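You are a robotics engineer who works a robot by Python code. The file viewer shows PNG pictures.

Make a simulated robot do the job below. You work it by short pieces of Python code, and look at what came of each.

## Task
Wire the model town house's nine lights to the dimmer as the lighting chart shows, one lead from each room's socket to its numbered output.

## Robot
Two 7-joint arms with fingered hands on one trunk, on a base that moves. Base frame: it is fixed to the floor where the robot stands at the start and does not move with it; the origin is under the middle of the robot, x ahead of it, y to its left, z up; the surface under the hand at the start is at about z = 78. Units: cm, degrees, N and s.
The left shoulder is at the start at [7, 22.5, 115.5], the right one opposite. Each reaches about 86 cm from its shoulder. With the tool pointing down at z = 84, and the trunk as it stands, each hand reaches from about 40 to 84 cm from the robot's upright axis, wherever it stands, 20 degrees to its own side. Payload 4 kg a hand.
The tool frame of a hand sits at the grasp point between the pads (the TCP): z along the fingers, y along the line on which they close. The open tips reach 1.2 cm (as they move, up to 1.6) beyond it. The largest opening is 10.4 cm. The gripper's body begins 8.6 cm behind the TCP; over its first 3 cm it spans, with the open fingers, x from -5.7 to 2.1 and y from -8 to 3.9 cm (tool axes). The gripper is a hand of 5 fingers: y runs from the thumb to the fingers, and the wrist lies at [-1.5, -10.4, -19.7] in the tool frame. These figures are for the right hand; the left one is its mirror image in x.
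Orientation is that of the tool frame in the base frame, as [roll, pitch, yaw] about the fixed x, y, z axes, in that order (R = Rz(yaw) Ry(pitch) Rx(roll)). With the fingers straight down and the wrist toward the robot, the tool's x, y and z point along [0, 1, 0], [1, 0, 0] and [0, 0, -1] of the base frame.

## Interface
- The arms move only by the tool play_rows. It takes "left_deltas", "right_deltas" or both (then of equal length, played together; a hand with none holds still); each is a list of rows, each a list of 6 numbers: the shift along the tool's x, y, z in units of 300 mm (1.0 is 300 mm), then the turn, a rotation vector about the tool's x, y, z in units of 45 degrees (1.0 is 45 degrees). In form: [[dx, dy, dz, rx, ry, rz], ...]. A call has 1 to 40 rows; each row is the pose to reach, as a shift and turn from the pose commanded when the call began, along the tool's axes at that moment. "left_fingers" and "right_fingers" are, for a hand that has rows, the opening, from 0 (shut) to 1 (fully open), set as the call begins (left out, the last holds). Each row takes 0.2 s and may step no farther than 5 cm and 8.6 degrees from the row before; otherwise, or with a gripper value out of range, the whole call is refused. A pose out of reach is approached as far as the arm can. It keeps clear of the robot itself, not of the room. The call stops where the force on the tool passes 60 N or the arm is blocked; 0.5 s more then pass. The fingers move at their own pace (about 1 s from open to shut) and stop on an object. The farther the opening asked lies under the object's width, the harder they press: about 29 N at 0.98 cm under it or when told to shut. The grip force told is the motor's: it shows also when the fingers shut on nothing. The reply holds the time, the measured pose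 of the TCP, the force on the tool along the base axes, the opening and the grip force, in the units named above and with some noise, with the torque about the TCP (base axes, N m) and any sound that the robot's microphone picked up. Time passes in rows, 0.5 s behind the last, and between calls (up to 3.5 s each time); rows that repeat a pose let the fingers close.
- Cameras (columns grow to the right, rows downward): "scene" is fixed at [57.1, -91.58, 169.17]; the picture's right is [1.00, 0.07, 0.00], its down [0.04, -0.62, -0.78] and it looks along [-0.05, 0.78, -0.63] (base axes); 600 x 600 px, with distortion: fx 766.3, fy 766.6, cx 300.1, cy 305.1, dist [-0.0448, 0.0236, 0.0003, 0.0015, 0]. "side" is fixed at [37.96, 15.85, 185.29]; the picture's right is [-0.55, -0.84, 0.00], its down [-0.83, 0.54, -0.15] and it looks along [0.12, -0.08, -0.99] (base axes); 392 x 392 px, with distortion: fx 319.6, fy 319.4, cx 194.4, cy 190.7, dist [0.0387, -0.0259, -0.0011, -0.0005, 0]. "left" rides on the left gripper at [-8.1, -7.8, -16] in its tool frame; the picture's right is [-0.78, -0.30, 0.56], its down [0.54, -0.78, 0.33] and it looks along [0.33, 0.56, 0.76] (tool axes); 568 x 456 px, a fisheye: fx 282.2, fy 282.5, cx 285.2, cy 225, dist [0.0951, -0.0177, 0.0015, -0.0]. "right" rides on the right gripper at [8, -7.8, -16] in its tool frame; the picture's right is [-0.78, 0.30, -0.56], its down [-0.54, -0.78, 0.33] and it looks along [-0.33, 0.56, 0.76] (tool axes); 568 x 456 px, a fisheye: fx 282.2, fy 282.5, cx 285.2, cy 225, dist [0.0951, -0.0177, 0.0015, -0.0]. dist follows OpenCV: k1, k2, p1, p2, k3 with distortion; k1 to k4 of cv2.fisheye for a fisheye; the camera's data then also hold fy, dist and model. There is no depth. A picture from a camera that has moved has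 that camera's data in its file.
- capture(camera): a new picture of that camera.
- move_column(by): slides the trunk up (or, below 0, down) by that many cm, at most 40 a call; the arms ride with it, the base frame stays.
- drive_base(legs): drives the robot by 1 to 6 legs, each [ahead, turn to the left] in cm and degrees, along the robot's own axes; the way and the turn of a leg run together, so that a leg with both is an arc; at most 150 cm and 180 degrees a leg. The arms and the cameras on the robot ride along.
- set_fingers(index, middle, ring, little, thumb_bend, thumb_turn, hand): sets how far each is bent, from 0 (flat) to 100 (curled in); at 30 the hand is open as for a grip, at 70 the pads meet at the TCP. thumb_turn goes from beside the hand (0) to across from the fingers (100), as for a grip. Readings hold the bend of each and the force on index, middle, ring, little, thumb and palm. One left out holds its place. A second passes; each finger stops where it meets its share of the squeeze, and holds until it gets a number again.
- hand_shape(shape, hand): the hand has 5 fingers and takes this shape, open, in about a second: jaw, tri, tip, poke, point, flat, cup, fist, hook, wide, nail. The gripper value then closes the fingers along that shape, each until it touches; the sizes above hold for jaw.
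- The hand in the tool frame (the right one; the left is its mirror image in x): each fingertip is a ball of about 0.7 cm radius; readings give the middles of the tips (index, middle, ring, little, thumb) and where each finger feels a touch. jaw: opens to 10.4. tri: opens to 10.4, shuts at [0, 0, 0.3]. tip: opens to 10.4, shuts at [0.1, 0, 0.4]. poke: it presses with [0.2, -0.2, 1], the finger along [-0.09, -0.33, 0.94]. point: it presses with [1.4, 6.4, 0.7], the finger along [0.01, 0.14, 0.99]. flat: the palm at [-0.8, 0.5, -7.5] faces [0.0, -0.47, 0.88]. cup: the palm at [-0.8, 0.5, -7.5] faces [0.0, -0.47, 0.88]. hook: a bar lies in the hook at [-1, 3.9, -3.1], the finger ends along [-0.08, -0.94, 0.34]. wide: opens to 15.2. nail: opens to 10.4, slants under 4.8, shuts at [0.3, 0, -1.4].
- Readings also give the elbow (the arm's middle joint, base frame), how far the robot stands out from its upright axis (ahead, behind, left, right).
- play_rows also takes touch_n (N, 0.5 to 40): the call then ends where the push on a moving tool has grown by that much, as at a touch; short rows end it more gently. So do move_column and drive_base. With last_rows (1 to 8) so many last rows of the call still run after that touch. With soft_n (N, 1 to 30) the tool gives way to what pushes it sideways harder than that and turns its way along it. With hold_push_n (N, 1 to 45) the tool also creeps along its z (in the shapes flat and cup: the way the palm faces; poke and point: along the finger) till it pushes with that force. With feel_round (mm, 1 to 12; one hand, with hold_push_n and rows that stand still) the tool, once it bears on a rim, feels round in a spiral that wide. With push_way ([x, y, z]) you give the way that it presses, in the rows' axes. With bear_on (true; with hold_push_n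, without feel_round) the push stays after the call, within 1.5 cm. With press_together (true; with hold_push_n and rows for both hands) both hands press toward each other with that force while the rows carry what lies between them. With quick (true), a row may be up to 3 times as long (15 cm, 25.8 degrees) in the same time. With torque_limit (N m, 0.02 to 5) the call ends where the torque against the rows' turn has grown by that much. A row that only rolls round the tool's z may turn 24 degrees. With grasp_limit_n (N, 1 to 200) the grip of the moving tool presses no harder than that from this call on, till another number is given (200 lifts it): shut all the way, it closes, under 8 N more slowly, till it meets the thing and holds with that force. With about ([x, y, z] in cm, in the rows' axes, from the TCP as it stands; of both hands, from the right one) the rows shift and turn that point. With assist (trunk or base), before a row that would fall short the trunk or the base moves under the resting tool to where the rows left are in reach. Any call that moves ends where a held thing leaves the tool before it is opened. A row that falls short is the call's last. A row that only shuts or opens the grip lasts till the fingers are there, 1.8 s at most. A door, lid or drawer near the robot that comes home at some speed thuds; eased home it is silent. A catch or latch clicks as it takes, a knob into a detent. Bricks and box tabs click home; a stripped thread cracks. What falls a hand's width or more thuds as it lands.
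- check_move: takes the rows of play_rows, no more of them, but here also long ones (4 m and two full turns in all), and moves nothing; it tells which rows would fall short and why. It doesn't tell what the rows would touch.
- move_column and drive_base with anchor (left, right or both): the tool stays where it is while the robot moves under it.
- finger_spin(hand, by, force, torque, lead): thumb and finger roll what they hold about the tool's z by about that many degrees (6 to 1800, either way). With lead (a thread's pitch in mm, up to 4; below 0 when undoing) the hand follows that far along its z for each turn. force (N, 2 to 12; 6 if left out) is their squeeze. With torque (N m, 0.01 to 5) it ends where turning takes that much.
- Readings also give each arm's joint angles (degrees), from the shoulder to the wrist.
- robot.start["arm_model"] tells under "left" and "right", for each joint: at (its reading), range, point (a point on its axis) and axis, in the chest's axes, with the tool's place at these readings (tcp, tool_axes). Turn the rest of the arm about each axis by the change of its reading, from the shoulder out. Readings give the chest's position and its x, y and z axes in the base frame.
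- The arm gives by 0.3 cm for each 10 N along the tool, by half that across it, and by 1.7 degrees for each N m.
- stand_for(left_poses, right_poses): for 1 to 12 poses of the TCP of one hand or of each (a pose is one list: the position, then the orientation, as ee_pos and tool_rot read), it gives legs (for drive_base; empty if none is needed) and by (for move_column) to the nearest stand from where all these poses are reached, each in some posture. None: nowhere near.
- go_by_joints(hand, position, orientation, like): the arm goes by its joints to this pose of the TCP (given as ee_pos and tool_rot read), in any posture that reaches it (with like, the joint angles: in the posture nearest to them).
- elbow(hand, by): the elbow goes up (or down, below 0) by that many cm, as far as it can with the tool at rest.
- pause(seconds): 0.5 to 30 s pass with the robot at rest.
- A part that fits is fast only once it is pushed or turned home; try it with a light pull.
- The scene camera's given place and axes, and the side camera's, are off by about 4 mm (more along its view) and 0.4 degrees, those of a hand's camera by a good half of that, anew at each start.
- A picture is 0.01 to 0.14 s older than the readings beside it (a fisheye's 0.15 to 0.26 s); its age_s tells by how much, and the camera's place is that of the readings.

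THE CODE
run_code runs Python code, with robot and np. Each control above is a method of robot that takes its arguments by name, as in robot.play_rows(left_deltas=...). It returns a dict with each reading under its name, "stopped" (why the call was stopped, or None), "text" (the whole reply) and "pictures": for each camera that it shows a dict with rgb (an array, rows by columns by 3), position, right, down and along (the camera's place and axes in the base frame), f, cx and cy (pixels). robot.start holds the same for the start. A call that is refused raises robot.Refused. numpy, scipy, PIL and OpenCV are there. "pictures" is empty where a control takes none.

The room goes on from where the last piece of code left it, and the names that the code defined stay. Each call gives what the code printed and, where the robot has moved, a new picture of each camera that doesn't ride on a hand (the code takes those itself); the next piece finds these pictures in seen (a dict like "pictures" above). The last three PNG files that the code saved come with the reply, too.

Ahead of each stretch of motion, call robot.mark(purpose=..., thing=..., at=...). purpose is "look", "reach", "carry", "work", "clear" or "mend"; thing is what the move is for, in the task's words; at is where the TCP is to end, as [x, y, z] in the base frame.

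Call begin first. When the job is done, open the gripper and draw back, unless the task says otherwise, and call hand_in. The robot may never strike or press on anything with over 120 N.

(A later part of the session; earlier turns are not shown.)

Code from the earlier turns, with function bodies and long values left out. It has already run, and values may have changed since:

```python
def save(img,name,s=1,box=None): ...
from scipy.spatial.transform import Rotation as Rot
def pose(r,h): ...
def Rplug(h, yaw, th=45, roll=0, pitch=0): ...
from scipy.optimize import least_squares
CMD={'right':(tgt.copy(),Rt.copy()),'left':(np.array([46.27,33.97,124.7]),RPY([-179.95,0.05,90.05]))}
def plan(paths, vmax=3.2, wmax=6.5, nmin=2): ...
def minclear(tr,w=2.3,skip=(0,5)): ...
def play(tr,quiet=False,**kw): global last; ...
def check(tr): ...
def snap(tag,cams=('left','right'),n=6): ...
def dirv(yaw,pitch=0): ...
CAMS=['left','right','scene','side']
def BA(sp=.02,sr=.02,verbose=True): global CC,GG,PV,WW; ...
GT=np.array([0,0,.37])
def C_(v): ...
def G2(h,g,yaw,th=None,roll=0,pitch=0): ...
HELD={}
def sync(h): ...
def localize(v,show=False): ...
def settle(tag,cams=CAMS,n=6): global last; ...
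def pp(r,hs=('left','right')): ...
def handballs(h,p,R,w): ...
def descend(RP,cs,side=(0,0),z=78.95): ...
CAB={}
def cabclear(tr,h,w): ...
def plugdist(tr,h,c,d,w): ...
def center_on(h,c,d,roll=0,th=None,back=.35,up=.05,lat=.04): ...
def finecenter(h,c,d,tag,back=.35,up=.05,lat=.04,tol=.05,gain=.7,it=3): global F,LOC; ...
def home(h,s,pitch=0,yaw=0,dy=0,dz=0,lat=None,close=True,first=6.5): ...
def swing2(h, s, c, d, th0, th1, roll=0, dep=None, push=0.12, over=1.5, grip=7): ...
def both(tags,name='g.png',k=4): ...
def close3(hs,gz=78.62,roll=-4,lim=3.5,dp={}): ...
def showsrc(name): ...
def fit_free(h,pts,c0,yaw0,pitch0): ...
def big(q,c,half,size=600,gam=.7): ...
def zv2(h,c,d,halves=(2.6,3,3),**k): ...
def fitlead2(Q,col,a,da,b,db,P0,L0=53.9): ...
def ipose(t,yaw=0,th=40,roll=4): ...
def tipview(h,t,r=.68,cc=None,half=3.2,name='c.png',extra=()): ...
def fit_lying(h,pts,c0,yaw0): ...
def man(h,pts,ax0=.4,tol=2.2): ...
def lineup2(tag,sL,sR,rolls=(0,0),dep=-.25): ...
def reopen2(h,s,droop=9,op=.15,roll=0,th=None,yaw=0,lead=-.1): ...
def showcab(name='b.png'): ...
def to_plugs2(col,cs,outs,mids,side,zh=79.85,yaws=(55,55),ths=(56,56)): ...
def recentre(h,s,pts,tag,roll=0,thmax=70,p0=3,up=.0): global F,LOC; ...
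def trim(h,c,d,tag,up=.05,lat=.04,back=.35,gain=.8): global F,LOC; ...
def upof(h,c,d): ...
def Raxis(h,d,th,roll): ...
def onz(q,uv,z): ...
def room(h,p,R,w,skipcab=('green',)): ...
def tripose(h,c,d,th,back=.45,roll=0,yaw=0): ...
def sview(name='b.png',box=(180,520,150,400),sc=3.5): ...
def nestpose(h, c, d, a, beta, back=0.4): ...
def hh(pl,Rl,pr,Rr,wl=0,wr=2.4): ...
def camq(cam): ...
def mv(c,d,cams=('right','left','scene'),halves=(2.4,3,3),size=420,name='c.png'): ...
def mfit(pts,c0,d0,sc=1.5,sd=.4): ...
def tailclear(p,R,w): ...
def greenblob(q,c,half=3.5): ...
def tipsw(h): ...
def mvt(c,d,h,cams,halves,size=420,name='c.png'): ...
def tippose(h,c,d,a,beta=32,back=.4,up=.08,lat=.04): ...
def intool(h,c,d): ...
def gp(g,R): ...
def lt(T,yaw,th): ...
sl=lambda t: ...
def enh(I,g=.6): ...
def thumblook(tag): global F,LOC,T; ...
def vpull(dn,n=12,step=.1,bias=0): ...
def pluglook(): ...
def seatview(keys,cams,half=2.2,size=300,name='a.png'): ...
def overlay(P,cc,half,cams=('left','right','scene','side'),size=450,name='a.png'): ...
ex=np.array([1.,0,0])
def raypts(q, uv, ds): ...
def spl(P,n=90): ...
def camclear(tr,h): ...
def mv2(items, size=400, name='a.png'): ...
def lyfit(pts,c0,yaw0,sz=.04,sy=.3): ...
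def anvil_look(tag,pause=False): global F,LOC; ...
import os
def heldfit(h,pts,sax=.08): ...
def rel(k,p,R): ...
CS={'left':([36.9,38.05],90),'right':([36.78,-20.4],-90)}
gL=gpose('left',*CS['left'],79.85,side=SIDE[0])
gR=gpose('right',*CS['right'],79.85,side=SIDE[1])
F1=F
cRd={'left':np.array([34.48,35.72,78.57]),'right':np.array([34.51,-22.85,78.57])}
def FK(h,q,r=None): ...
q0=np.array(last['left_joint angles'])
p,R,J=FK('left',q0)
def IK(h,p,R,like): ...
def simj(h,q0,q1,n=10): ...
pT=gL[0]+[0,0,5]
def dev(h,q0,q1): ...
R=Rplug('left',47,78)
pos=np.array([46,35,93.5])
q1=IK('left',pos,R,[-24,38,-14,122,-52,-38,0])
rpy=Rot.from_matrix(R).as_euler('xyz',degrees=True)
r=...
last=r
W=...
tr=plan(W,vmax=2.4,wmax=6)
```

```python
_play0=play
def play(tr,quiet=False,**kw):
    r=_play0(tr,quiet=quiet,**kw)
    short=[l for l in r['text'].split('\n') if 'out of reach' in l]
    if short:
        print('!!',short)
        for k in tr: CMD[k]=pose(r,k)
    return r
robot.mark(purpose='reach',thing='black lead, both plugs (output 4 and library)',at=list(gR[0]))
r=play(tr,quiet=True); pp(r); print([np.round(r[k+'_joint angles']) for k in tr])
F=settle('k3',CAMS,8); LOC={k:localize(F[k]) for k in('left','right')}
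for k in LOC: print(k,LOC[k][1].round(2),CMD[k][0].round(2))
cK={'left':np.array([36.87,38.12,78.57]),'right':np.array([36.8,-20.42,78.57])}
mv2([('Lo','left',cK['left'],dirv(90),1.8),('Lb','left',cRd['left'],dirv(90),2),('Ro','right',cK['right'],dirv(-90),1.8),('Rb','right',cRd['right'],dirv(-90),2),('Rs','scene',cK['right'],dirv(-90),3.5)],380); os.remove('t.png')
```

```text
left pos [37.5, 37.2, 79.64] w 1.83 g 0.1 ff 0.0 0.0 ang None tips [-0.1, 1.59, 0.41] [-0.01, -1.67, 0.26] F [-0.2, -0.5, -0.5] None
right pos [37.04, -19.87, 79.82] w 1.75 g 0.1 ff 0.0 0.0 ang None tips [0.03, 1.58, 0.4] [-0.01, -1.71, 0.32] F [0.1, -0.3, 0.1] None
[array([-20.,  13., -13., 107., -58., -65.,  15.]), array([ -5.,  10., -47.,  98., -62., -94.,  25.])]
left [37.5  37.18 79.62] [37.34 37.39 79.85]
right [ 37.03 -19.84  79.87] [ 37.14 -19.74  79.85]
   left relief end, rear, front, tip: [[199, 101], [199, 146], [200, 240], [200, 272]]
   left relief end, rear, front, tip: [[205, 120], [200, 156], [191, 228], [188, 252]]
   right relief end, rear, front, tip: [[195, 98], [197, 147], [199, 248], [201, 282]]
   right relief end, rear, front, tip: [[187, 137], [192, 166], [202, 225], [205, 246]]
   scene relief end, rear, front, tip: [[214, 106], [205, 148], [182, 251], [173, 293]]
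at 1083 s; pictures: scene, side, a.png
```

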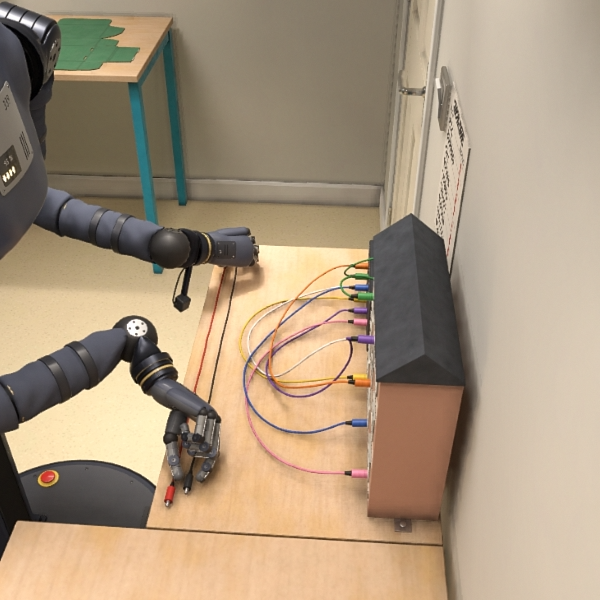

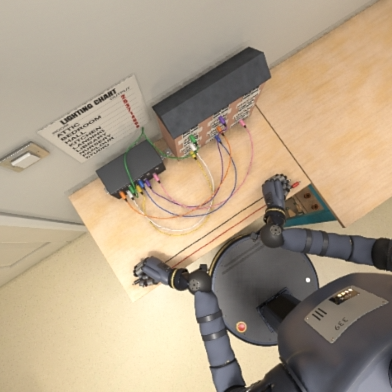

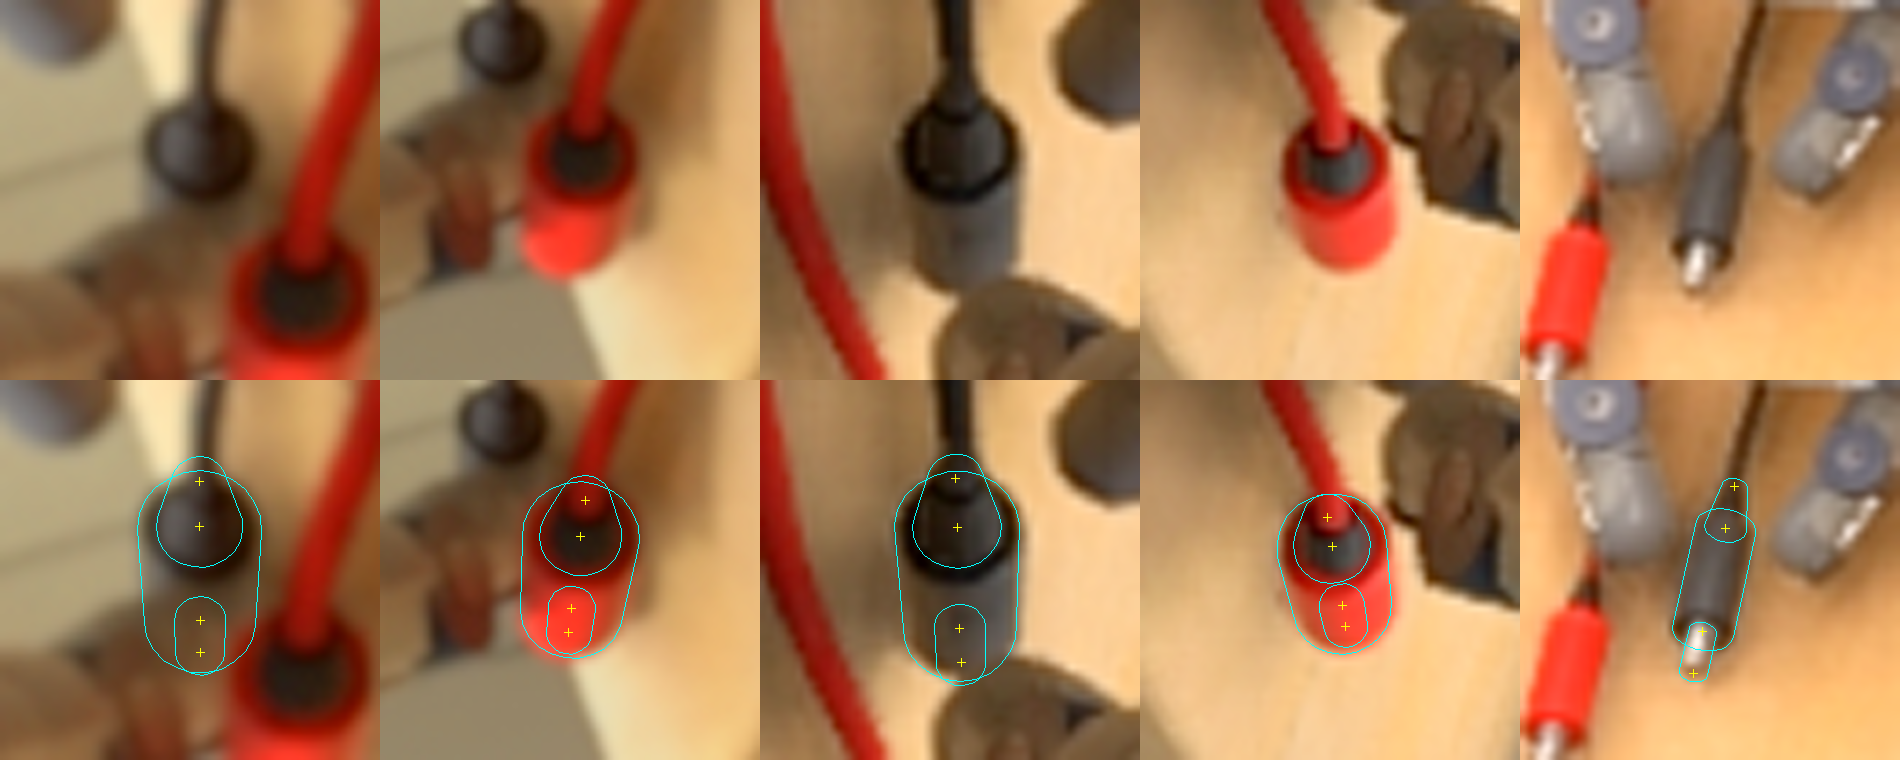

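```python
print(last['left_elbow'],last['right_elbow'])
kL,dkL=lyfit([('Lo',-2.2,203,102,4),('Lo',-1.2,200,149,2)],cK['left'],90,.06,.1)
kR,dkR=lyfit([('Ro',-2.2,195,98,4),('Ro',-1.2,199,150,2),('Ro',1.2,204,244,4),('Rs',1.2,184,251,5)],cK['right'],-90,.06,.1)
rL,drL=lyfit([('Lb',-1.2,202,157,2),('Lb',1.2,191,230,4)],cRd['left'],90,.06,.1)
rR,drR=lyfit([('Rb',-1.2,195,165,2),('Rb',1.2,203,225,4)],cRd['right'],-90,.06,.1)
eL=WW[4]+[-3.15,0,.15]; eR=WW['LIBRARY']+[-3.0,0,.15]
WLk=[G2('left',[35.2,33.6,86],82,roll=-3),G2('left',[37,29.5,95],66),G2('left',[45,22,96],38),G2('left',[52.5,18,92],10,roll=3),G2('left',[57,16.8,87.6],2,roll=4),G2('left',eL,0,roll=4)]
t_=plan({'left':WLk},vmax=2.4,wmax=5.5); print(len(t_['left']),check(t_))
```

```text
[-2.26, 29.77, 96.33] [5.25, -26.58, 94.73]
res [-0.7  0.3  0.3 -0.1 -0.  -0.   0.  -0.1] c [36.84 38.12 78.56] yaw 90.3
res [ 0.4  0.9 -0.2 -0.6 -0.3  0.3  0.  -0.   0.  -0.1  0.1  0.4] c [ 36.82 -20.43  78.59] yaw -88.9
res [-0.2  0.1  0.4 -0.1 -0.  -0.1  0.  -0.1] c [34.46 35.71 78.56] yaw 90.1
res [-0.2 -0.1  0.2  0.1  0.  -0.1 -0.   0.4] c [ 34.53 -22.86  78.59] yaw -90.3
28 every row is in reach
at 1083 s; pictures: scene, side
```

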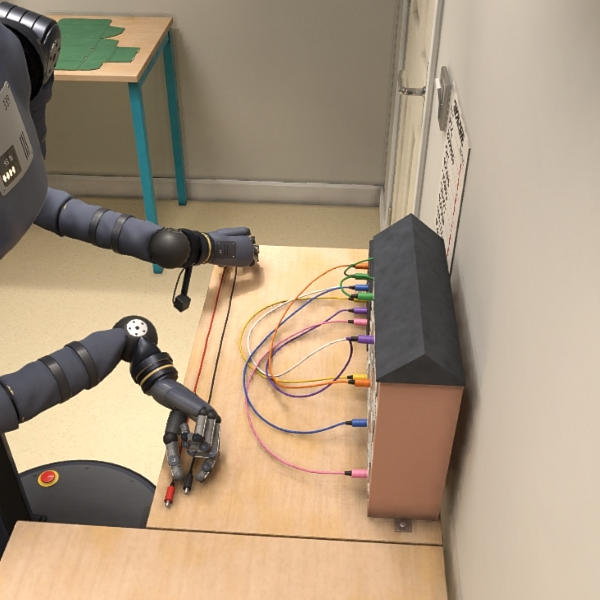

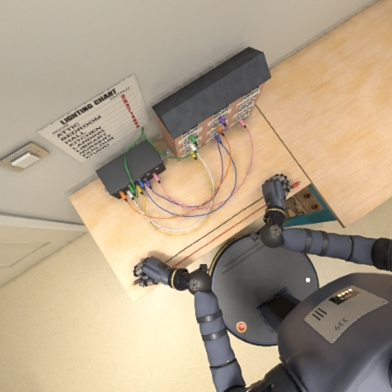

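```python
RP={'left':(kL,90),'right':(kR,-90)}; SIDE=(.33,.22)
r=descend(RP,CS,SIDE)
F=snap('k4',('left','right'),4); LOC={k:localize(F[k]) for k in('left','right')}
for k in LOC: print(k,(LOC[k][1]+LOC[k][2]@GT).round(2))
save(np.hstack([big(LOC[k][0],RP[k][0],3,500) for k in LOC]),'a.png')
```

```text
left down [37.25, 37.36, 79.01] ff (0.0, 0.7) F [0.2, 0.1, 0.1] ang [None, -5]
right down [37.37, -19.8, 78.87] ff (2.4, 0.6) F [0.2, -1.4, 3.0] ang [49, 50]
left [37.15 37.73 78.88]
right [ 37.26 -20.05  78.73]
at 1084 s; pictures: scene, side, a.png
```

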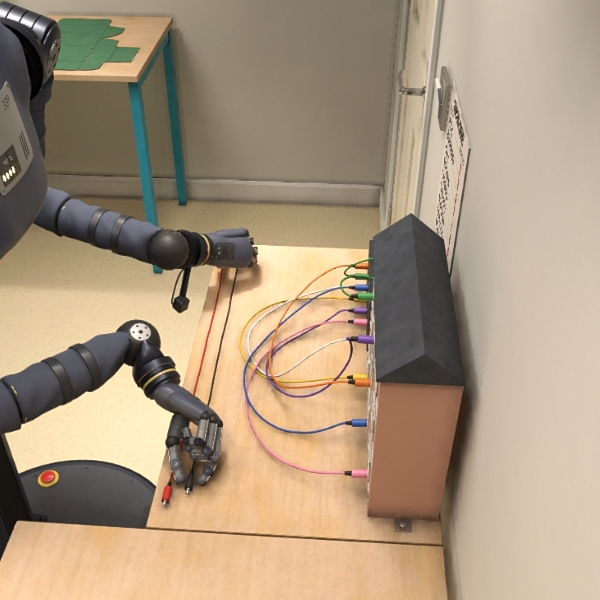

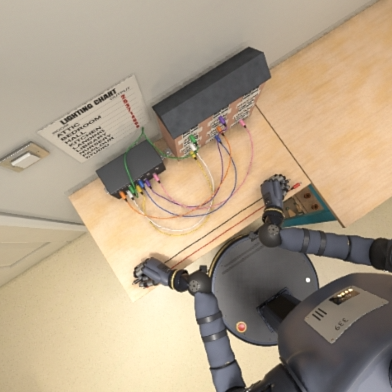

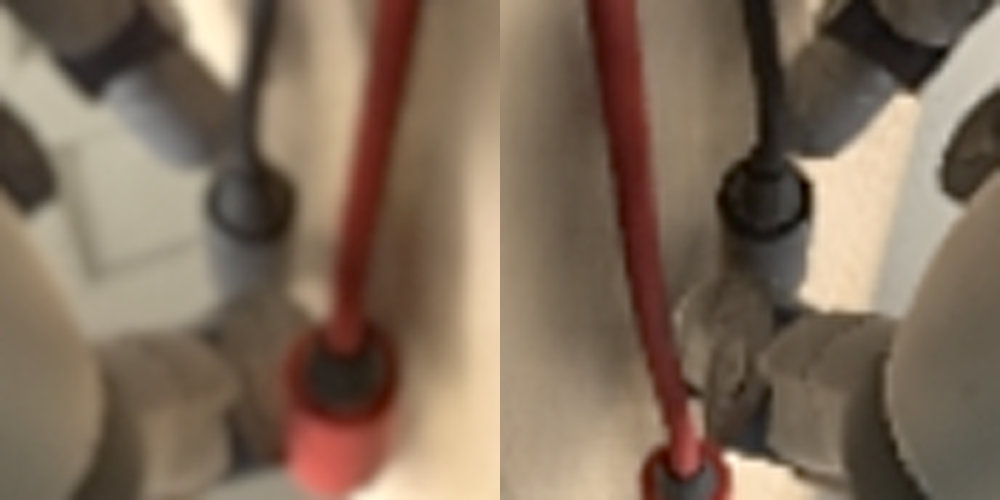

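```python
r=close3(('left','right'),gz=78.65)
F=snap('k5',('left','right','scene'),6); LOC={k:localize(F[k]) for k in('left','right')}
cK={}
for k,sg in(('left',1),('right',-1)): G=LOC[k][1]+LOC[k][2]@GT; print(k,G.round(2)); cK[k]=np.array([G[0],RP[k][0][1],78.57])
rR0=np.array([34.0,-22.85,78.57])
mv2([('Lo','left',cK['left'],dirv(90),1.6),('Lb','left',rL,dirv(90),2),('Ro','right',cK['right'],dirv(-90),1.6),('Rb','right',rR0,dirv(-90),2),('Rs','scene',(rR0+cK['right'])/2,dirv(-90),3.6)],380); os.remove('t.png')
```

```text
left pos [37.11, 37.52, 78.91] w 0.63 g 3.6 ff 3.5 3.9 ang [11, 15] tips [-0.11, 1.2, 0.37] [0.13, -1.12, 0.31] F [0.01, -0.02, 2.09] None
right pos [37.12, -19.72, 78.87] w 0.54 g 3.8 ff 4.9 5.0 ang [38, 33] tips [0.1, 0.98, 0.33] [-0.2, -1.26, 0.26] F [-0.16, -0.11, 2.79] None
left [37.14 37.78 78.73]
right [ 37.17 -20.01  78.72]
   left relief end, rear, front, tip: [[189, 81], [194, 135], [204, 247], [207, 285]]
   left relief end, rear, front, tip: [[191, 117], [192, 154], [193, 227], [194, 251]]
   right relief end, rear, front, tip: [[206, 86], [202, 139], [195, 247], [192, 285]]
   right relief end, rear, front, tip: [[197, 145], [198, 169], [201, 217], [202, 234]]
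   scene relief end, rear, front, tip: [[217, 109], [207, 150], [184, 251], [175, 291]]
at 1086 s; pictures: scene, side, a.png
```

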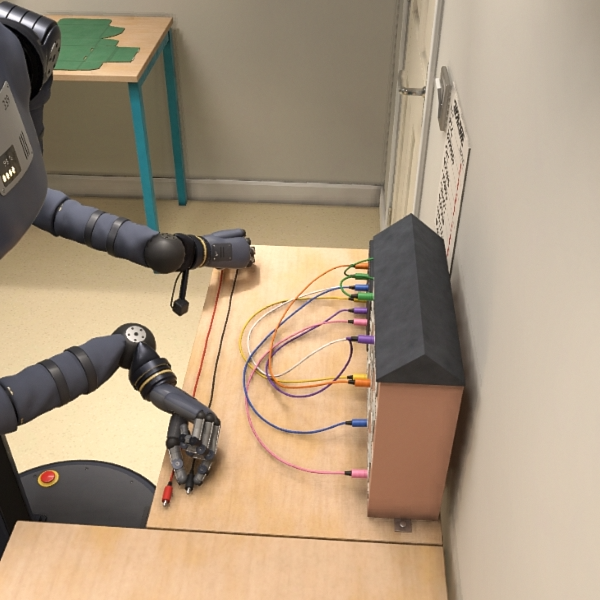

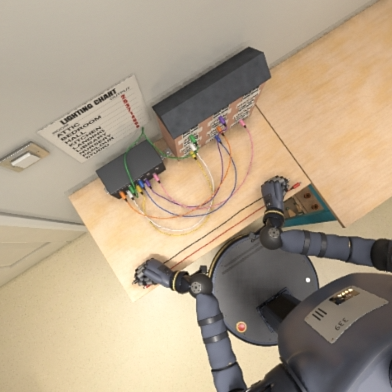

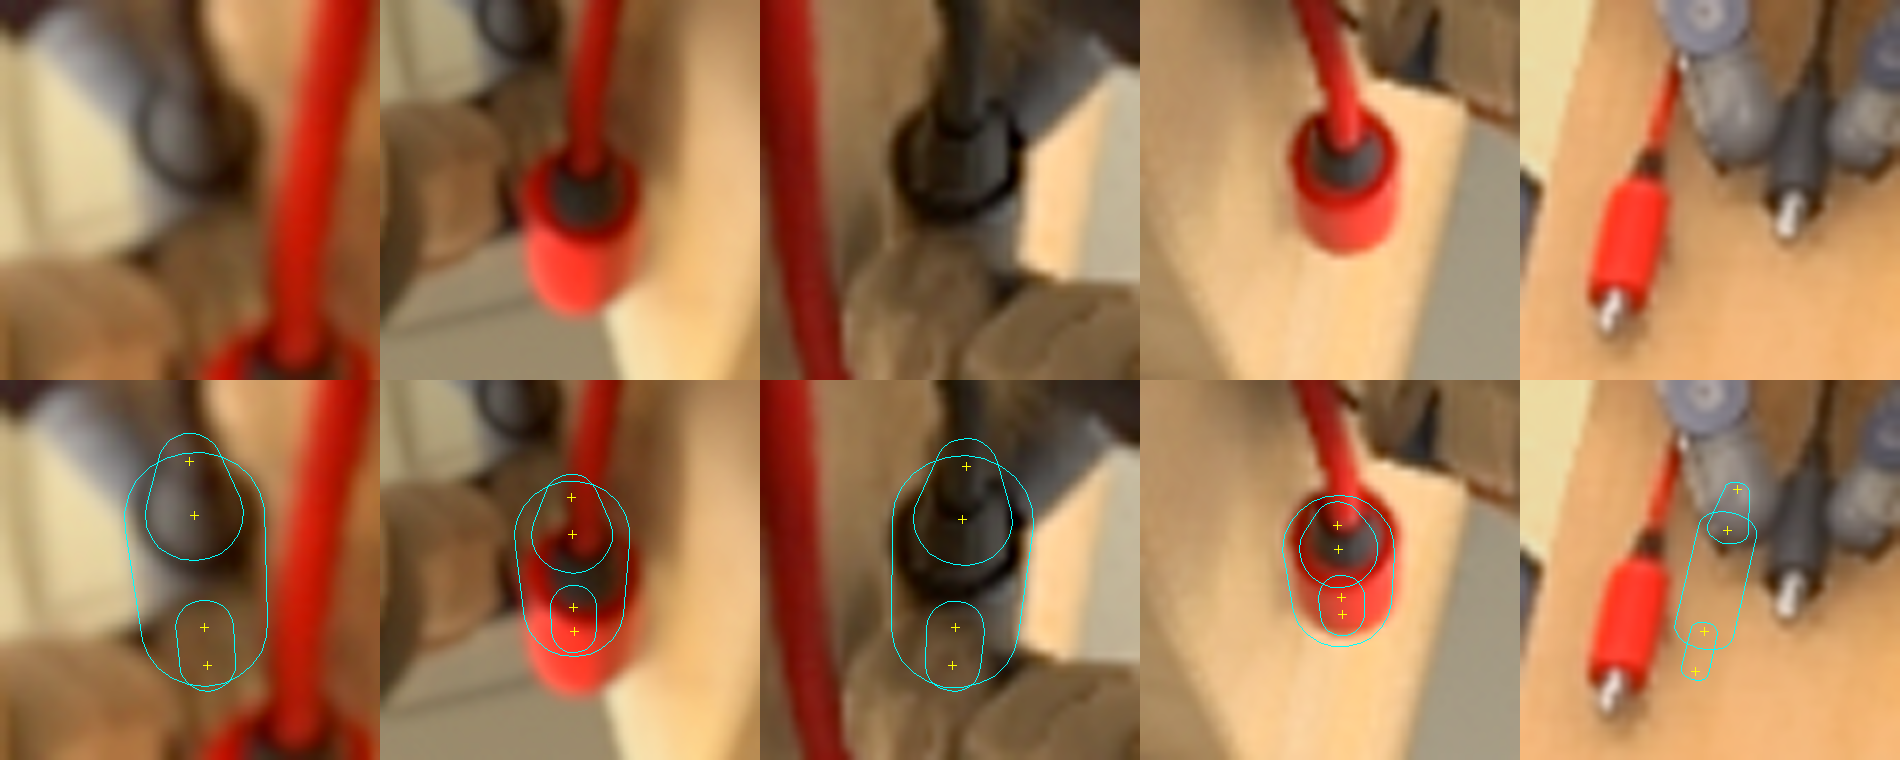

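```python
rL,drL=lyfit([('Lb',-2.2,204,158,4),('Lb',-1.2,202,196,2),('Lb',1.2,200,268,4)],rL,90,.1,.15)
rR,drR=lyfit([('Rb',-2.2,204,133,4),('Rb',-1.2,204,158,2),('Rb',1.2,205,208,4),('Rs',-1.2,120,195,8),('Rs',1.2,97,292,5),('Rs',2.15,88,330,5)],rR0,-90,.1,.15)
oL,doL=lyfit([('Lo',-1.2,197,133,3)],cK['left'],90,.1,.1); intool('left',oL,doL)
oR,doR=lyfit([('Ro',-2.2,200,108,5),('Ro',-1.2,196,158,3),('Rs',-1.2,288,105,8),('Rs',1.2,273,200,5),('Rs',2.15,266,238,5)],cK['right'],-90,.1,.15); intool('right',oR,doR)
for k,o,d in(('left',oL,doL),('right',oR,doR)): q,pt,Rt=LOC[k]; HELD[k]=(Rt.T@(o-pt),Rt.T@d)
robot.mark(purpose='carry',thing='black lead, both plugs',at=list(CMD['right'][0]+[rR[0]-oR[0],rR[1]-oR[1],1.75]))
tr={}
for k,o,b in(('left',oL,rL),('right',oR,rR)):
    p,R=CMD[k]; dx=b[0]-o[0]; dy=(b[1]-o[1])-(.05 if k=='left' else -.05)
    tr[k]=[(p+np.array([dx*a,dy*a,z]),R) for a,z in((0,.35),(.04,1.0),(.2,1.6),(.5,1.85),(.8,1.85),(.95,1.78),(1,1.72),(1,1.72))]
r=play(tr,quiet=True,grasp_limit_n=3.5); pp(r)
anvil_look('k6')
```

```text
res [-0.6  0.4  0.  -0.1  0.8 -0.1 -0.2 -0.   0.   0. ] c [33.99 35.71 78.57] yaw 91.0
res [-0.3  0.2  0.  -0.1  0.3 -0.2  0.1 -0.5 -0.2  0.1 -0.4  0.7  0.1  0.6  0.   0.3] c [ 34.11 -22.75  78.6 ] yaw -90.0
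res [-0.1  0.   0.  -0.   0.  -0.3] c [37.15 38.11 78.54] yaw 90.0
   in tool: across -0.00 up -0.18 pinch behind middle 0.33  angle to fingers 32.3  yaw 0.2
res [-0.2  0.3  0.2 -0.2  0.1 -0.4 -0.2  0.1 -0.1  0.5 -0.1  0.5  0.1  0. ] c [ 37.01 -20.35  78.57] yaw -87.8
   in tool: across -0.18 up -0.14 pinch behind middle 0.34  angle to fingers 31.8  yaw 2.4
left pos [33.81, 35.03, 80.6] w 0.62 g 2.6 ff 2.9 2.8 ang [26, 4] tips [-0.11, 1.2, 0.37] [-0.04, -1.05, 0.27] F [-0.4, 0.1, -0.1] None
right pos [34.2, -22.15, 80.59] w 0.44 g 2.5 ff 3.4 3.4 ang [20, 8] tips [0.04, 0.94, 0.6] [-0.07, -1.3, 0.34] F [0.0, 1.7, -0.4] None
left G [33.87 35.34 80.36] plug [33.88 35.67 80.18] tips [-0.11, 1.2, 0.37] [-0.04, -1.05, 0.27]
right G [ 34.24 -22.48  80.42] plug [ 34.08 -22.82  80.27] tips [0.04, 0.94, 0.6] [-0.07, -1.3, 0.34]
   left relief end, rear, front, tip: [[204, 113], [209, 164], [218, 269], [221, 305]]
   side relief end, rear, front, tip: [[353, 137], [296, 175], [161, 266], [108, 302]]
   right relief end, rear, front, tip: [[218, 129], [216, 173], [212, 262], [211, 292]]
   scene relief end, rear, front, tip: [[242, 97], [231, 152], [204, 286], [193, 340]]
at 1088 s; pictures: scene, side, a.png
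```

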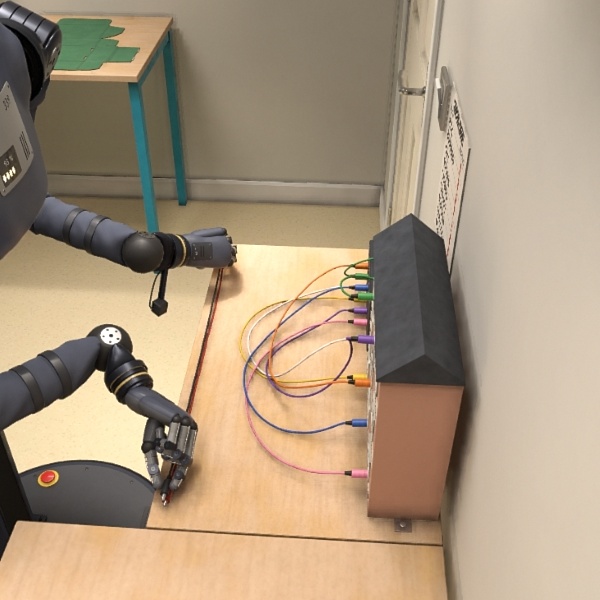

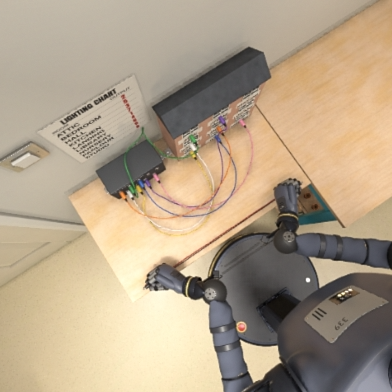

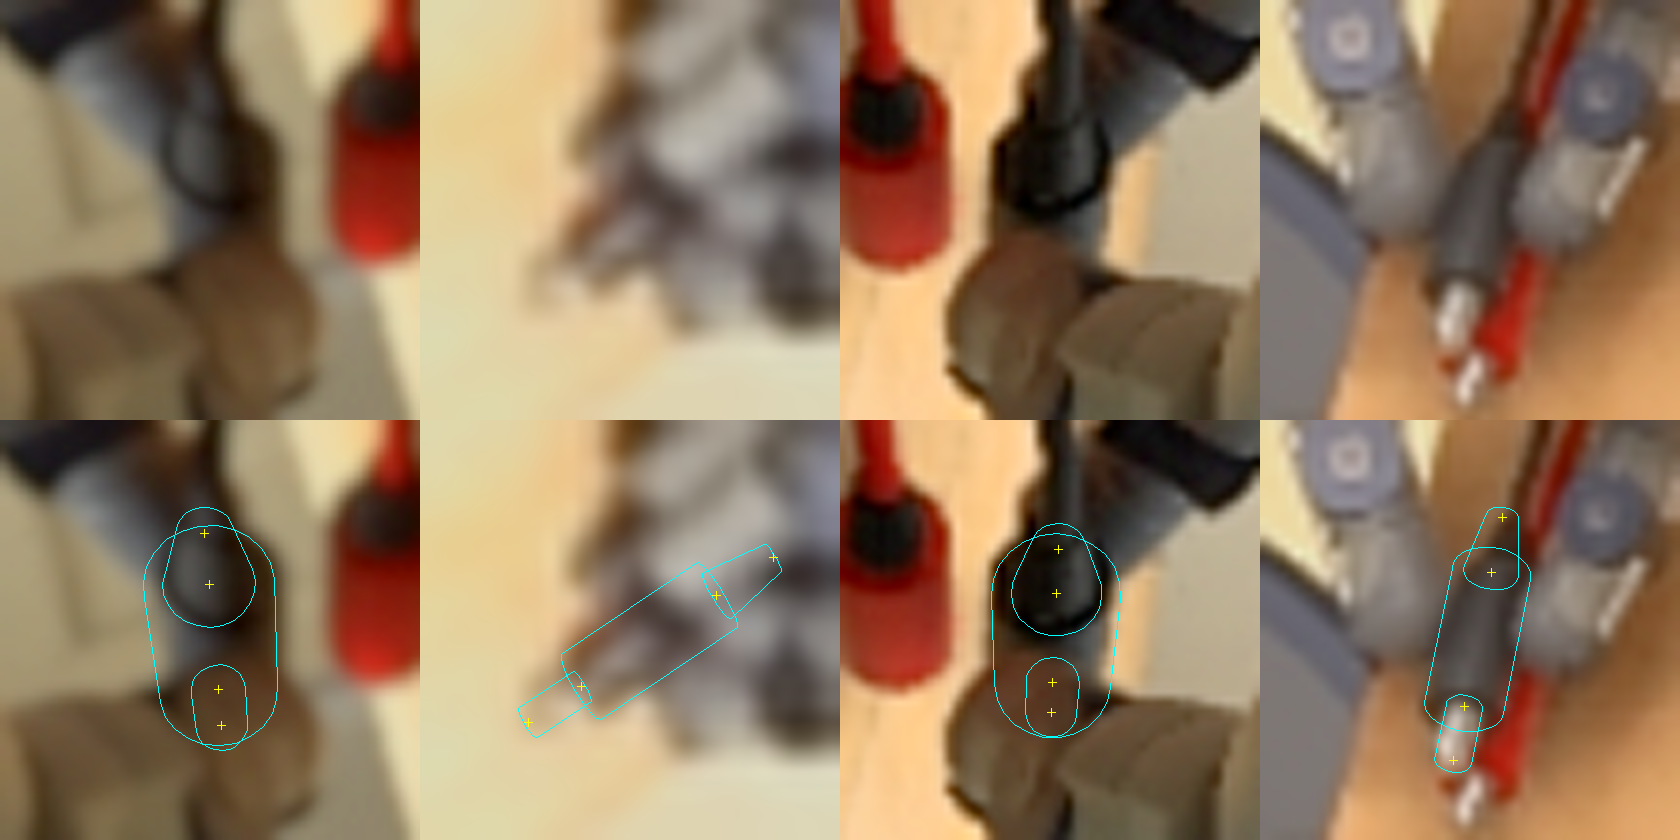

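```python
oL,doL=heldfit('left',[('Lo',-2.2,212,106,6),('Lo',-1.2,219,158,3),('Lo',1.2,226,262,8)])
oR,doR=heldfit('right',[('Ro',-2.2,220,122,6),('Ro',-1.2,210,165,3),('Ro',1.2,208,255,8),('Rs',1.2,204,284,5),('Rs',2.15,192,337,5)])
rL,drL=lyfit([('Lo',-1.2,388,105,5),('Lo',1.2,377,212,5)],rL,91,.1,.1)
rR,drR=lyfit([('Ro',-1.2,50,108,4),('Ro',1.2,57,215,5),('Rs',1.2,218,358,5),('Rs',2.15,207,398,5)],rR,-90,.1,.1)
```

```text
left res [ 0.3  0.1 -0.2 -0.   0.2  0.2 -0.1  0.2 -0.4  0.  -0. ] c [33.91 35.66 80.08] yaw,pitch [90.  -0.2]
   in tool: across 0.02 up -0.28 pinch behind middle 0.33  angle to fingers 32.1  yaw 0.3
right res [-0.9 -0.3  0.7  0.2 -0.1  0.5  0.2  0.2  0.2  0.5 -0.7  0.1 -0.2 -0.3 -0. ] c [ 34.09 -22.76  80.22] yaw,pitch [-88.6  -0.1]
   in tool: across -0.16 up -0.19 pinch behind middle 0.28  angle to fingers 31.7  yaw 1.6
res [-0.2  0.1  0.1 -0.   0.  -0.1 -0.1 -0.4] c [34.06 35.7  78.53] yaw 89.1
res [-0.4 -0.1  0.1  0.1  0.4 -1.3 -0.3  1.5  0.   0.1 -0.1  1.1] c [ 34.19 -22.75  78.68] yaw -91.1
at 1088 s; pictures: none, as the robot has not moved
```

```python
robot.mark(purpose='work',thing='seat the black plugs in the middle of the pinch',at=list(CMD['right'][0]+[.06,.1,-.68]))
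tr={}
for k,dx,dy,dz in(('left',.11,-.08,-.63),('right',.06,.1,-.68)):
    p,R=CMD[k]; tr[k]=[(p+np.array([dx*a,dy*a,dz*z]),R) for a,z in((.7,.3),(1,.55),(1,.75),(1,.9),(1,1),(1,1),(1,1))]
r=play(tr,quiet=True,grasp_limit_n=1.5); pp(r)
anvil_look('k7')
```

```text
left pos [34.09, 34.98, 80.16] w 0.84 g 1.6 ff 1.8 2.0 ang [0, 7] tips [-0.11, 1.2, 0.37] [0.1, -1.19, 0.32] F [0.06, -0.29, 2.15] None
right pos [34.41, -22.15, 79.78] w 0.47 g 0.8 ff 2.5 2.4 ang [-9, 7] tips [0.04, 0.94, 0.6] [-0.18, -1.31, 0.25] F [0.4, -0.02, 2.52] None
left G [34.05 35.3  79.9 ] plug [34.09 35.62 79.62] tips [-0.11, 1.2, 0.37] [0.1, -1.19, 0.32]
right G [ 34.37 -22.46  79.67] plug [ 34.23 -22.75  79.47] tips [0.04, 0.94, 0.6] [-0.18, -1.31, 0.25]
   left relief end, rear, front, tip: [[206, 107], [210, 158], [219, 263], [223, 299]]
   side relief end, rear, front, tip: [[352, 140], [297, 177], [162, 268], [109, 303]]
   right relief end, rear, front, tip: [[222, 120], [219, 166], [215, 259], [213, 290]]
   scene relief end, rear, front, tip: [[240, 99], [229, 153], [200, 288], [188, 342]]
at 1090 s; pictures: scene, side, a.png
```

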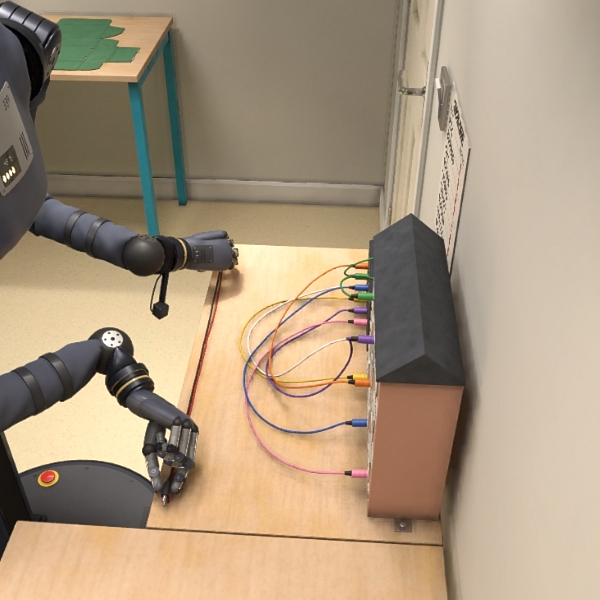

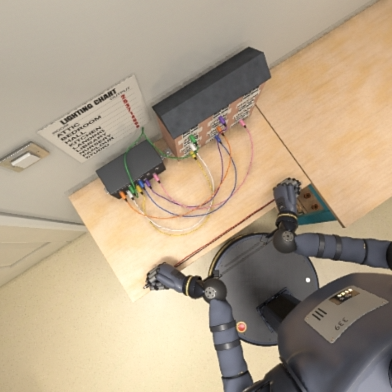

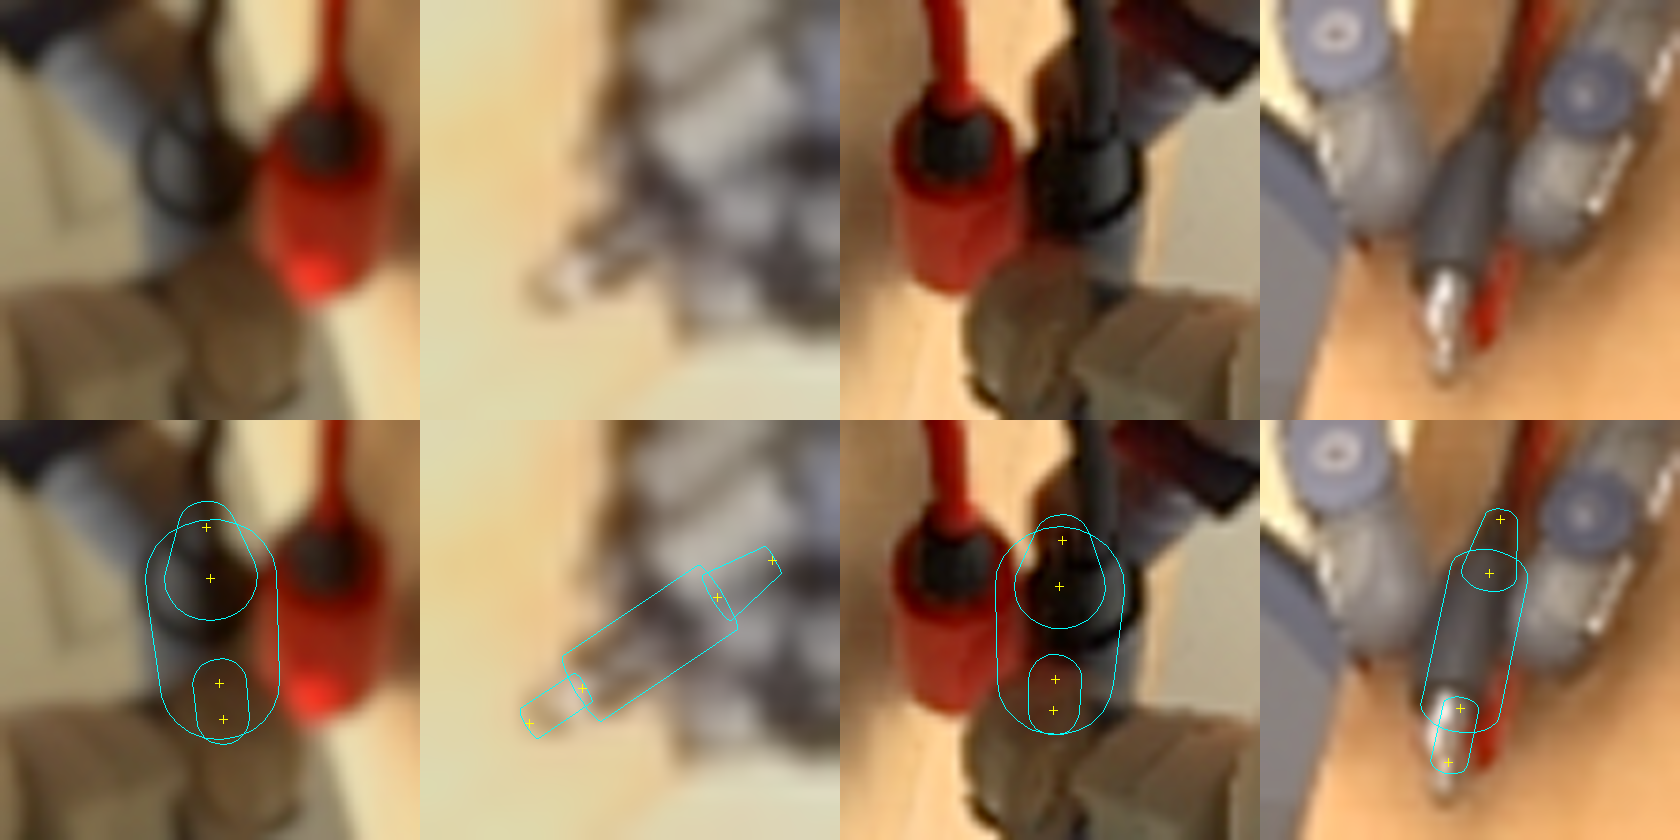

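```python
p,R=CMD['left']; r=play({'left':[(p+[0,0,-.06],R),(p+[0,0,-.12],R),(p+[0,0,-.12],R)]},quiet=True,grasp_limit_n=1.2); pp(r,['left'])
robot.mark(purpose='carry',thing='black lead, plugs to output 4 and the library socket',at=list(WW['LIBRARY']+[-3.5,0,.4]))
tr={}
for k,sg in(('left',1),('right',-1)):
    p,R=CMD[k]; tr[k]=[(p+[0,-sg*a,b],R) for a,b in((0,0),(0,0),(0,.12),(.05,.4),(.2,.9),(.35,1.3))]
r=play(tr,quiet=True,grasp_limit_n=4.5); pp(r)
anvil_look('k8')
```

```text
left pos [34.09, 34.83, 79.86] w 0.94 g 1.0 ff 2.0 1.8 ang [4, -7] tips [-0.11, 1.2, 0.37] [0.1, -1.19, 0.32] F [0.9, 0.2, 1.7] None
left pos [34.21, 34.71, 81.07] w 0.65 g 3.2 ff 3.1 3.1 ang [0, 5] tips [-0.11, 1.2, 0.37] [0.08, -1.14, 0.31] F [-0.6, -0.2, 0.1] None
right pos [34.3, -21.84, 81.18] w 0.4 g 2.5 ff 3.6 3.7 ang [10, -10] tips [0.04, 0.94, 0.6] [-0.11, -1.28, 0.34] F [0.0, 0.1, -1.1] None
left G [34.27 35.   80.92] plug [34.32 35.32 80.64] tips [-0.11, 1.2, 0.37] [0.08, -1.14, 0.31]
right G [ 34.2  -22.18  81.07] plug [ 34.06 -22.46  80.87] tips [0.04, 0.94, 0.6] [-0.11, -1.28, 0.34]
   left relief end, rear, front, tip: [[206, 107], [210, 158], [219, 263], [223, 299]]
   side relief end, rear, front, tip: [[353, 146], [297, 183], [161, 274], [107, 310]]
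   right relief end, rear, front, tip: [[222, 120], [219, 166], [215, 259], [213, 290]]
   scene relief end, rear, front, tip: [[243, 101], [231, 155], [201, 289], [190, 343]]
at 1093 s; pictures: scene, side, a.png
```

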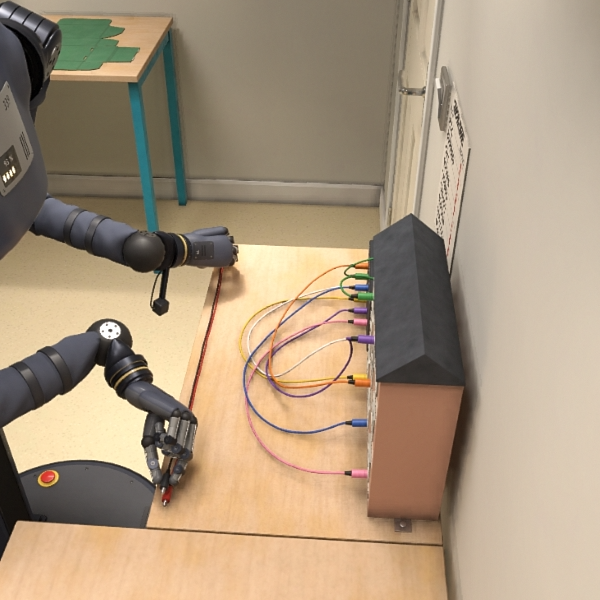

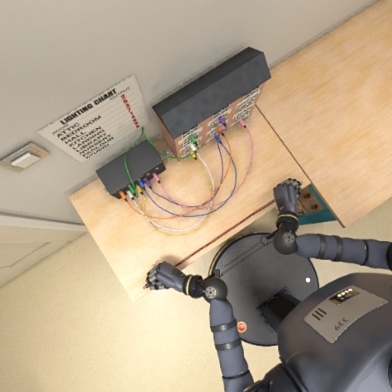

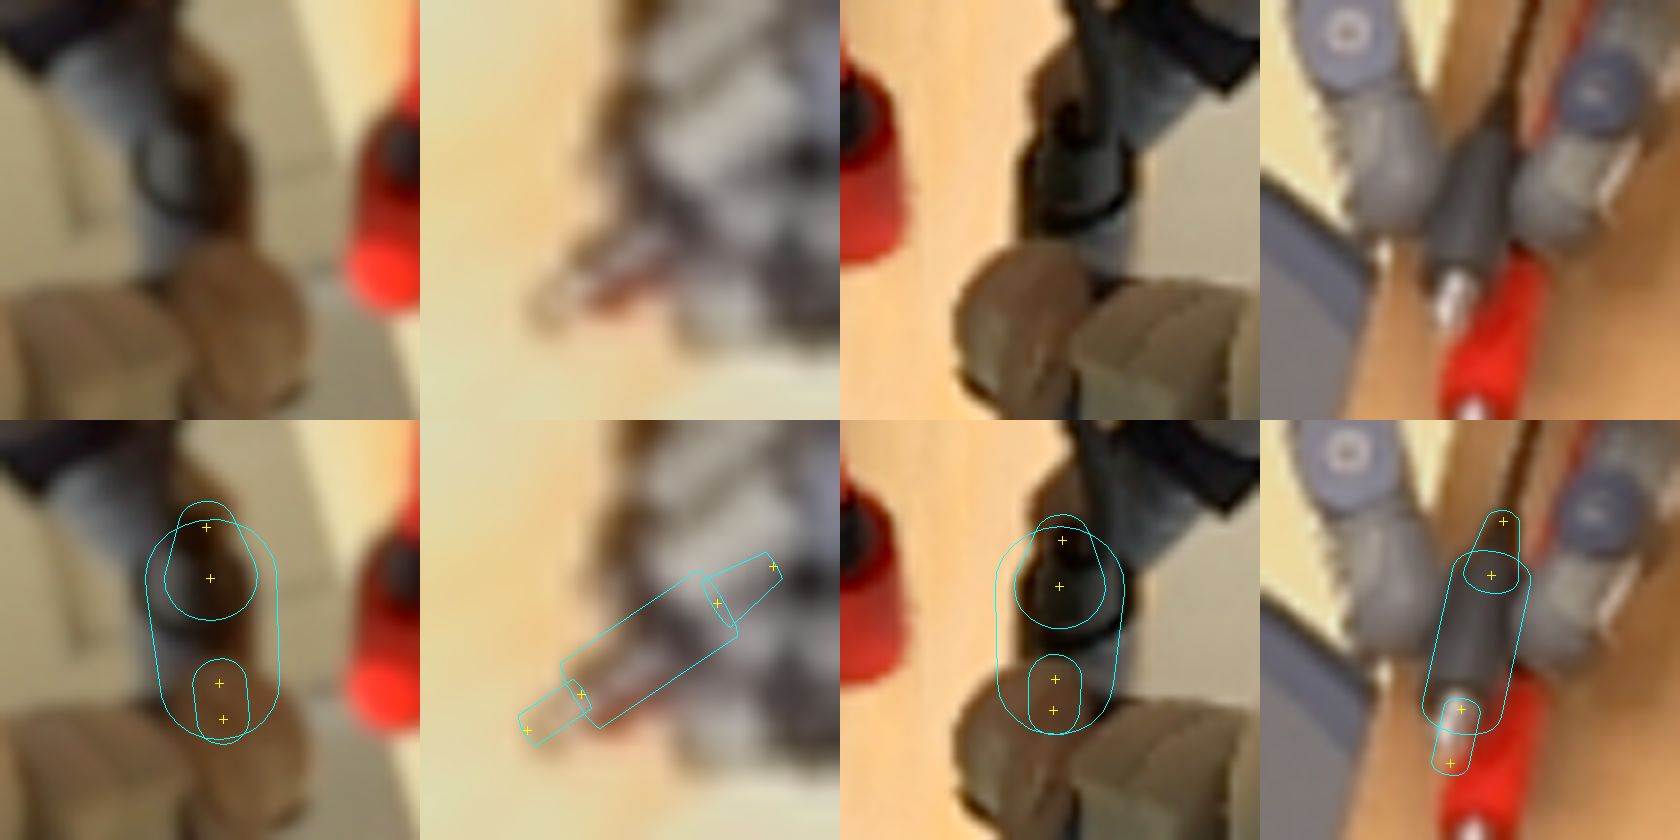

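```python
oL,doL=heldfit('left',[('Lo',-2.2,188,118,7),('Lo',-1.2,193,168,3),('Lo',1.2,203,268,8)])
oR,doR=heldfit('right',[('Ro',-2.2,245,130,7),('Ro',-1.2,234,172,3),('Ro',1.2,233,262,8),('Rs',1.2,202,272,5),('Rs',2.15,190,325,5)])
Fq=snap('k9',('scene','side'),8); Q=[C_(Fq['scene']),C_(Fq['side']),localize(F1['right'])[0],localize(F1['left'])[0]]
for col,a,b in(('orange',1,'LANDING'),('blue',3,'HALL')):
    P=CAB[col]; a_,b_=WW[a]+[-3.4,0,0],WW[b]+[-3.4,0,0]
    if np.linalg.norm(P[0]-a_)>np.linalg.norm(P[0]-b_): P=P[::-1]
    CAB[col]=fitlead2(Q,col,a_,ex,b_,ex,P[np.linspace(0,len(P)-1,10).astype(int)[1:-1]])
CAB['purple']=fitlead2(Q,'purple',WW[8]+[-3.4,0,0],ex,WW['STUDIO']+[-3.4,0,0],ex,[[55.4,16.5,79.5],[51,13.3,78.6],[46.6,6,78.8],[46.5,-1,80],[50,-5.5,82.5],[55,-7.5,87],[58,-8.5,92.5],[58.3,-9.2,96.5]])
F.update(Fq); showcab('b.png')
sync('left'); sync('right')
eL=WW[4]+[-3.2,0,.15]; eR=WW['LIBRARY']+[-3.2,0,.15]
W={'left':[G2('left',[34.8,33.4,86],82,roll=-3),G2('left',[37,29.5,95],66),G2('left',[45,22,96.5],38),G2('left',[52.5,17.6,92.5],10,roll=3),G2('left',[57,16.8,87.8],2,roll=4),G2('left',eL,0,roll=4)],
   'right':[G2('right',[34.6,-21.8,86],-82,roll=-3),G2('right',[37,-21,95],-66),G2('right',[45,-20.8,96.5],-38),G2('right',[52.5,-20.2,94],-10),G2('right',[57,-19.6,91],-2),G2('right',eR,0)]}
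tr=plan(W,vmax=2.3,wmax=5.5)
for k in tr: tr[k].append(tr[k][-1])
c_=check(tr); print(len(tr['left']),c_,minclear(tr,.7),[cabclear(tr,k,.7) for k in tr],[camclear(tr,k) for k in tr])
for a,b in list(zip(tr['left'],tr['right']))[::3]:
    (A,da),(B,db)=rel('left',*a),rel('right',*b); print(A.round(1),B.round(1),np.linalg.norm(A-B).round(1),(np.linalg.norm(A-3*da-B+3*db)+6).round(1))
for ro in(0,4,8): print(ro,room('left',*G2('left',WW[4]+[-1.55,0,.1],0,58,ro),1.65,skipcab=()))
print(room('right',*G2('right',WW['LIBRARY']+[-1.5,0,.1],0,58,0),1.65,skipcab=()))
```

```text
left res [-0.   0.1  0.  -0.1  0.1  0.1  0.1 -0.2  0.7  0.3 -0.1] c [34.28 35.33 80.8 ] yaw,pitch [89.1 -0.4]
   in tool: across -0.00 up -0.12 pinch behind middle 0.33  angle to fingers 31.9  yaw 1.1
right res [-1.2 -0.2  0.7  0.   0.2 -0.1 -0.3  0.6 -0.1  0.7 -1.1 -0.2  0.7  0.4  0.2] c [ 34.02 -22.38  81.06] yaw,pitch [-87.5   0.8]
   in tool: across -0.19 up -0.01 pinch behind middle 0.19  angle to fingers 32.6  yaw 2.8
orange length 54.1
blue length 54.6
purple length 53.8
28 every row is in reach {'left': {'dimmer': (3.82, 1, 26), 'table': (3.85, 1, 0)}, 'right': {'house': (3.82, 1, 26), 'table': (3.96, 1, 0)}} [{'blue': (1.09, 27, [59.0, 20.0, 85.0])}, {}] [{}, {}]
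[34.3 32.9 81.7] [ 33.9 -20.1  81.9] 53.0 53.0
[34.5 31.7 85.5] [ 34.  -19.9  85.5] 51.6 51.7
[35.1 29.9 91.1] [ 34.7 -19.5  91.2] 49.4 49.7
[36.6 27.2 95.2] [ 36.4 -19.3  95.2] 46.5 47.2
[41.  22.8 96.2] [ 40.7 -19.6  96.3] 42.4 44.2
[45.5 19.6 95.9] [ 45.2 -19.9  96.2] 39.5 42.7
[49.4 17.6 93.3] [ 49.2 -20.1  94.6] 37.8 42.6
[53.2 16.9 89.8] [ 53.1 -20.   92.2] 37.0 42.7
[56.4 16.8 86.5] [ 56.3 -19.7  90.4] 36.7 42.8
[58.  16.8 85.2] [ 57.8 -19.6  89.9] 36.7 42.9
0 {3: 0.22, 'blue': 0.53}
4 {3: 0.32, 'blue': 0.7}
8 {3: 0.43}
{'house': 0.79}
at 1093 s; pictures: scene, side, b.png
```

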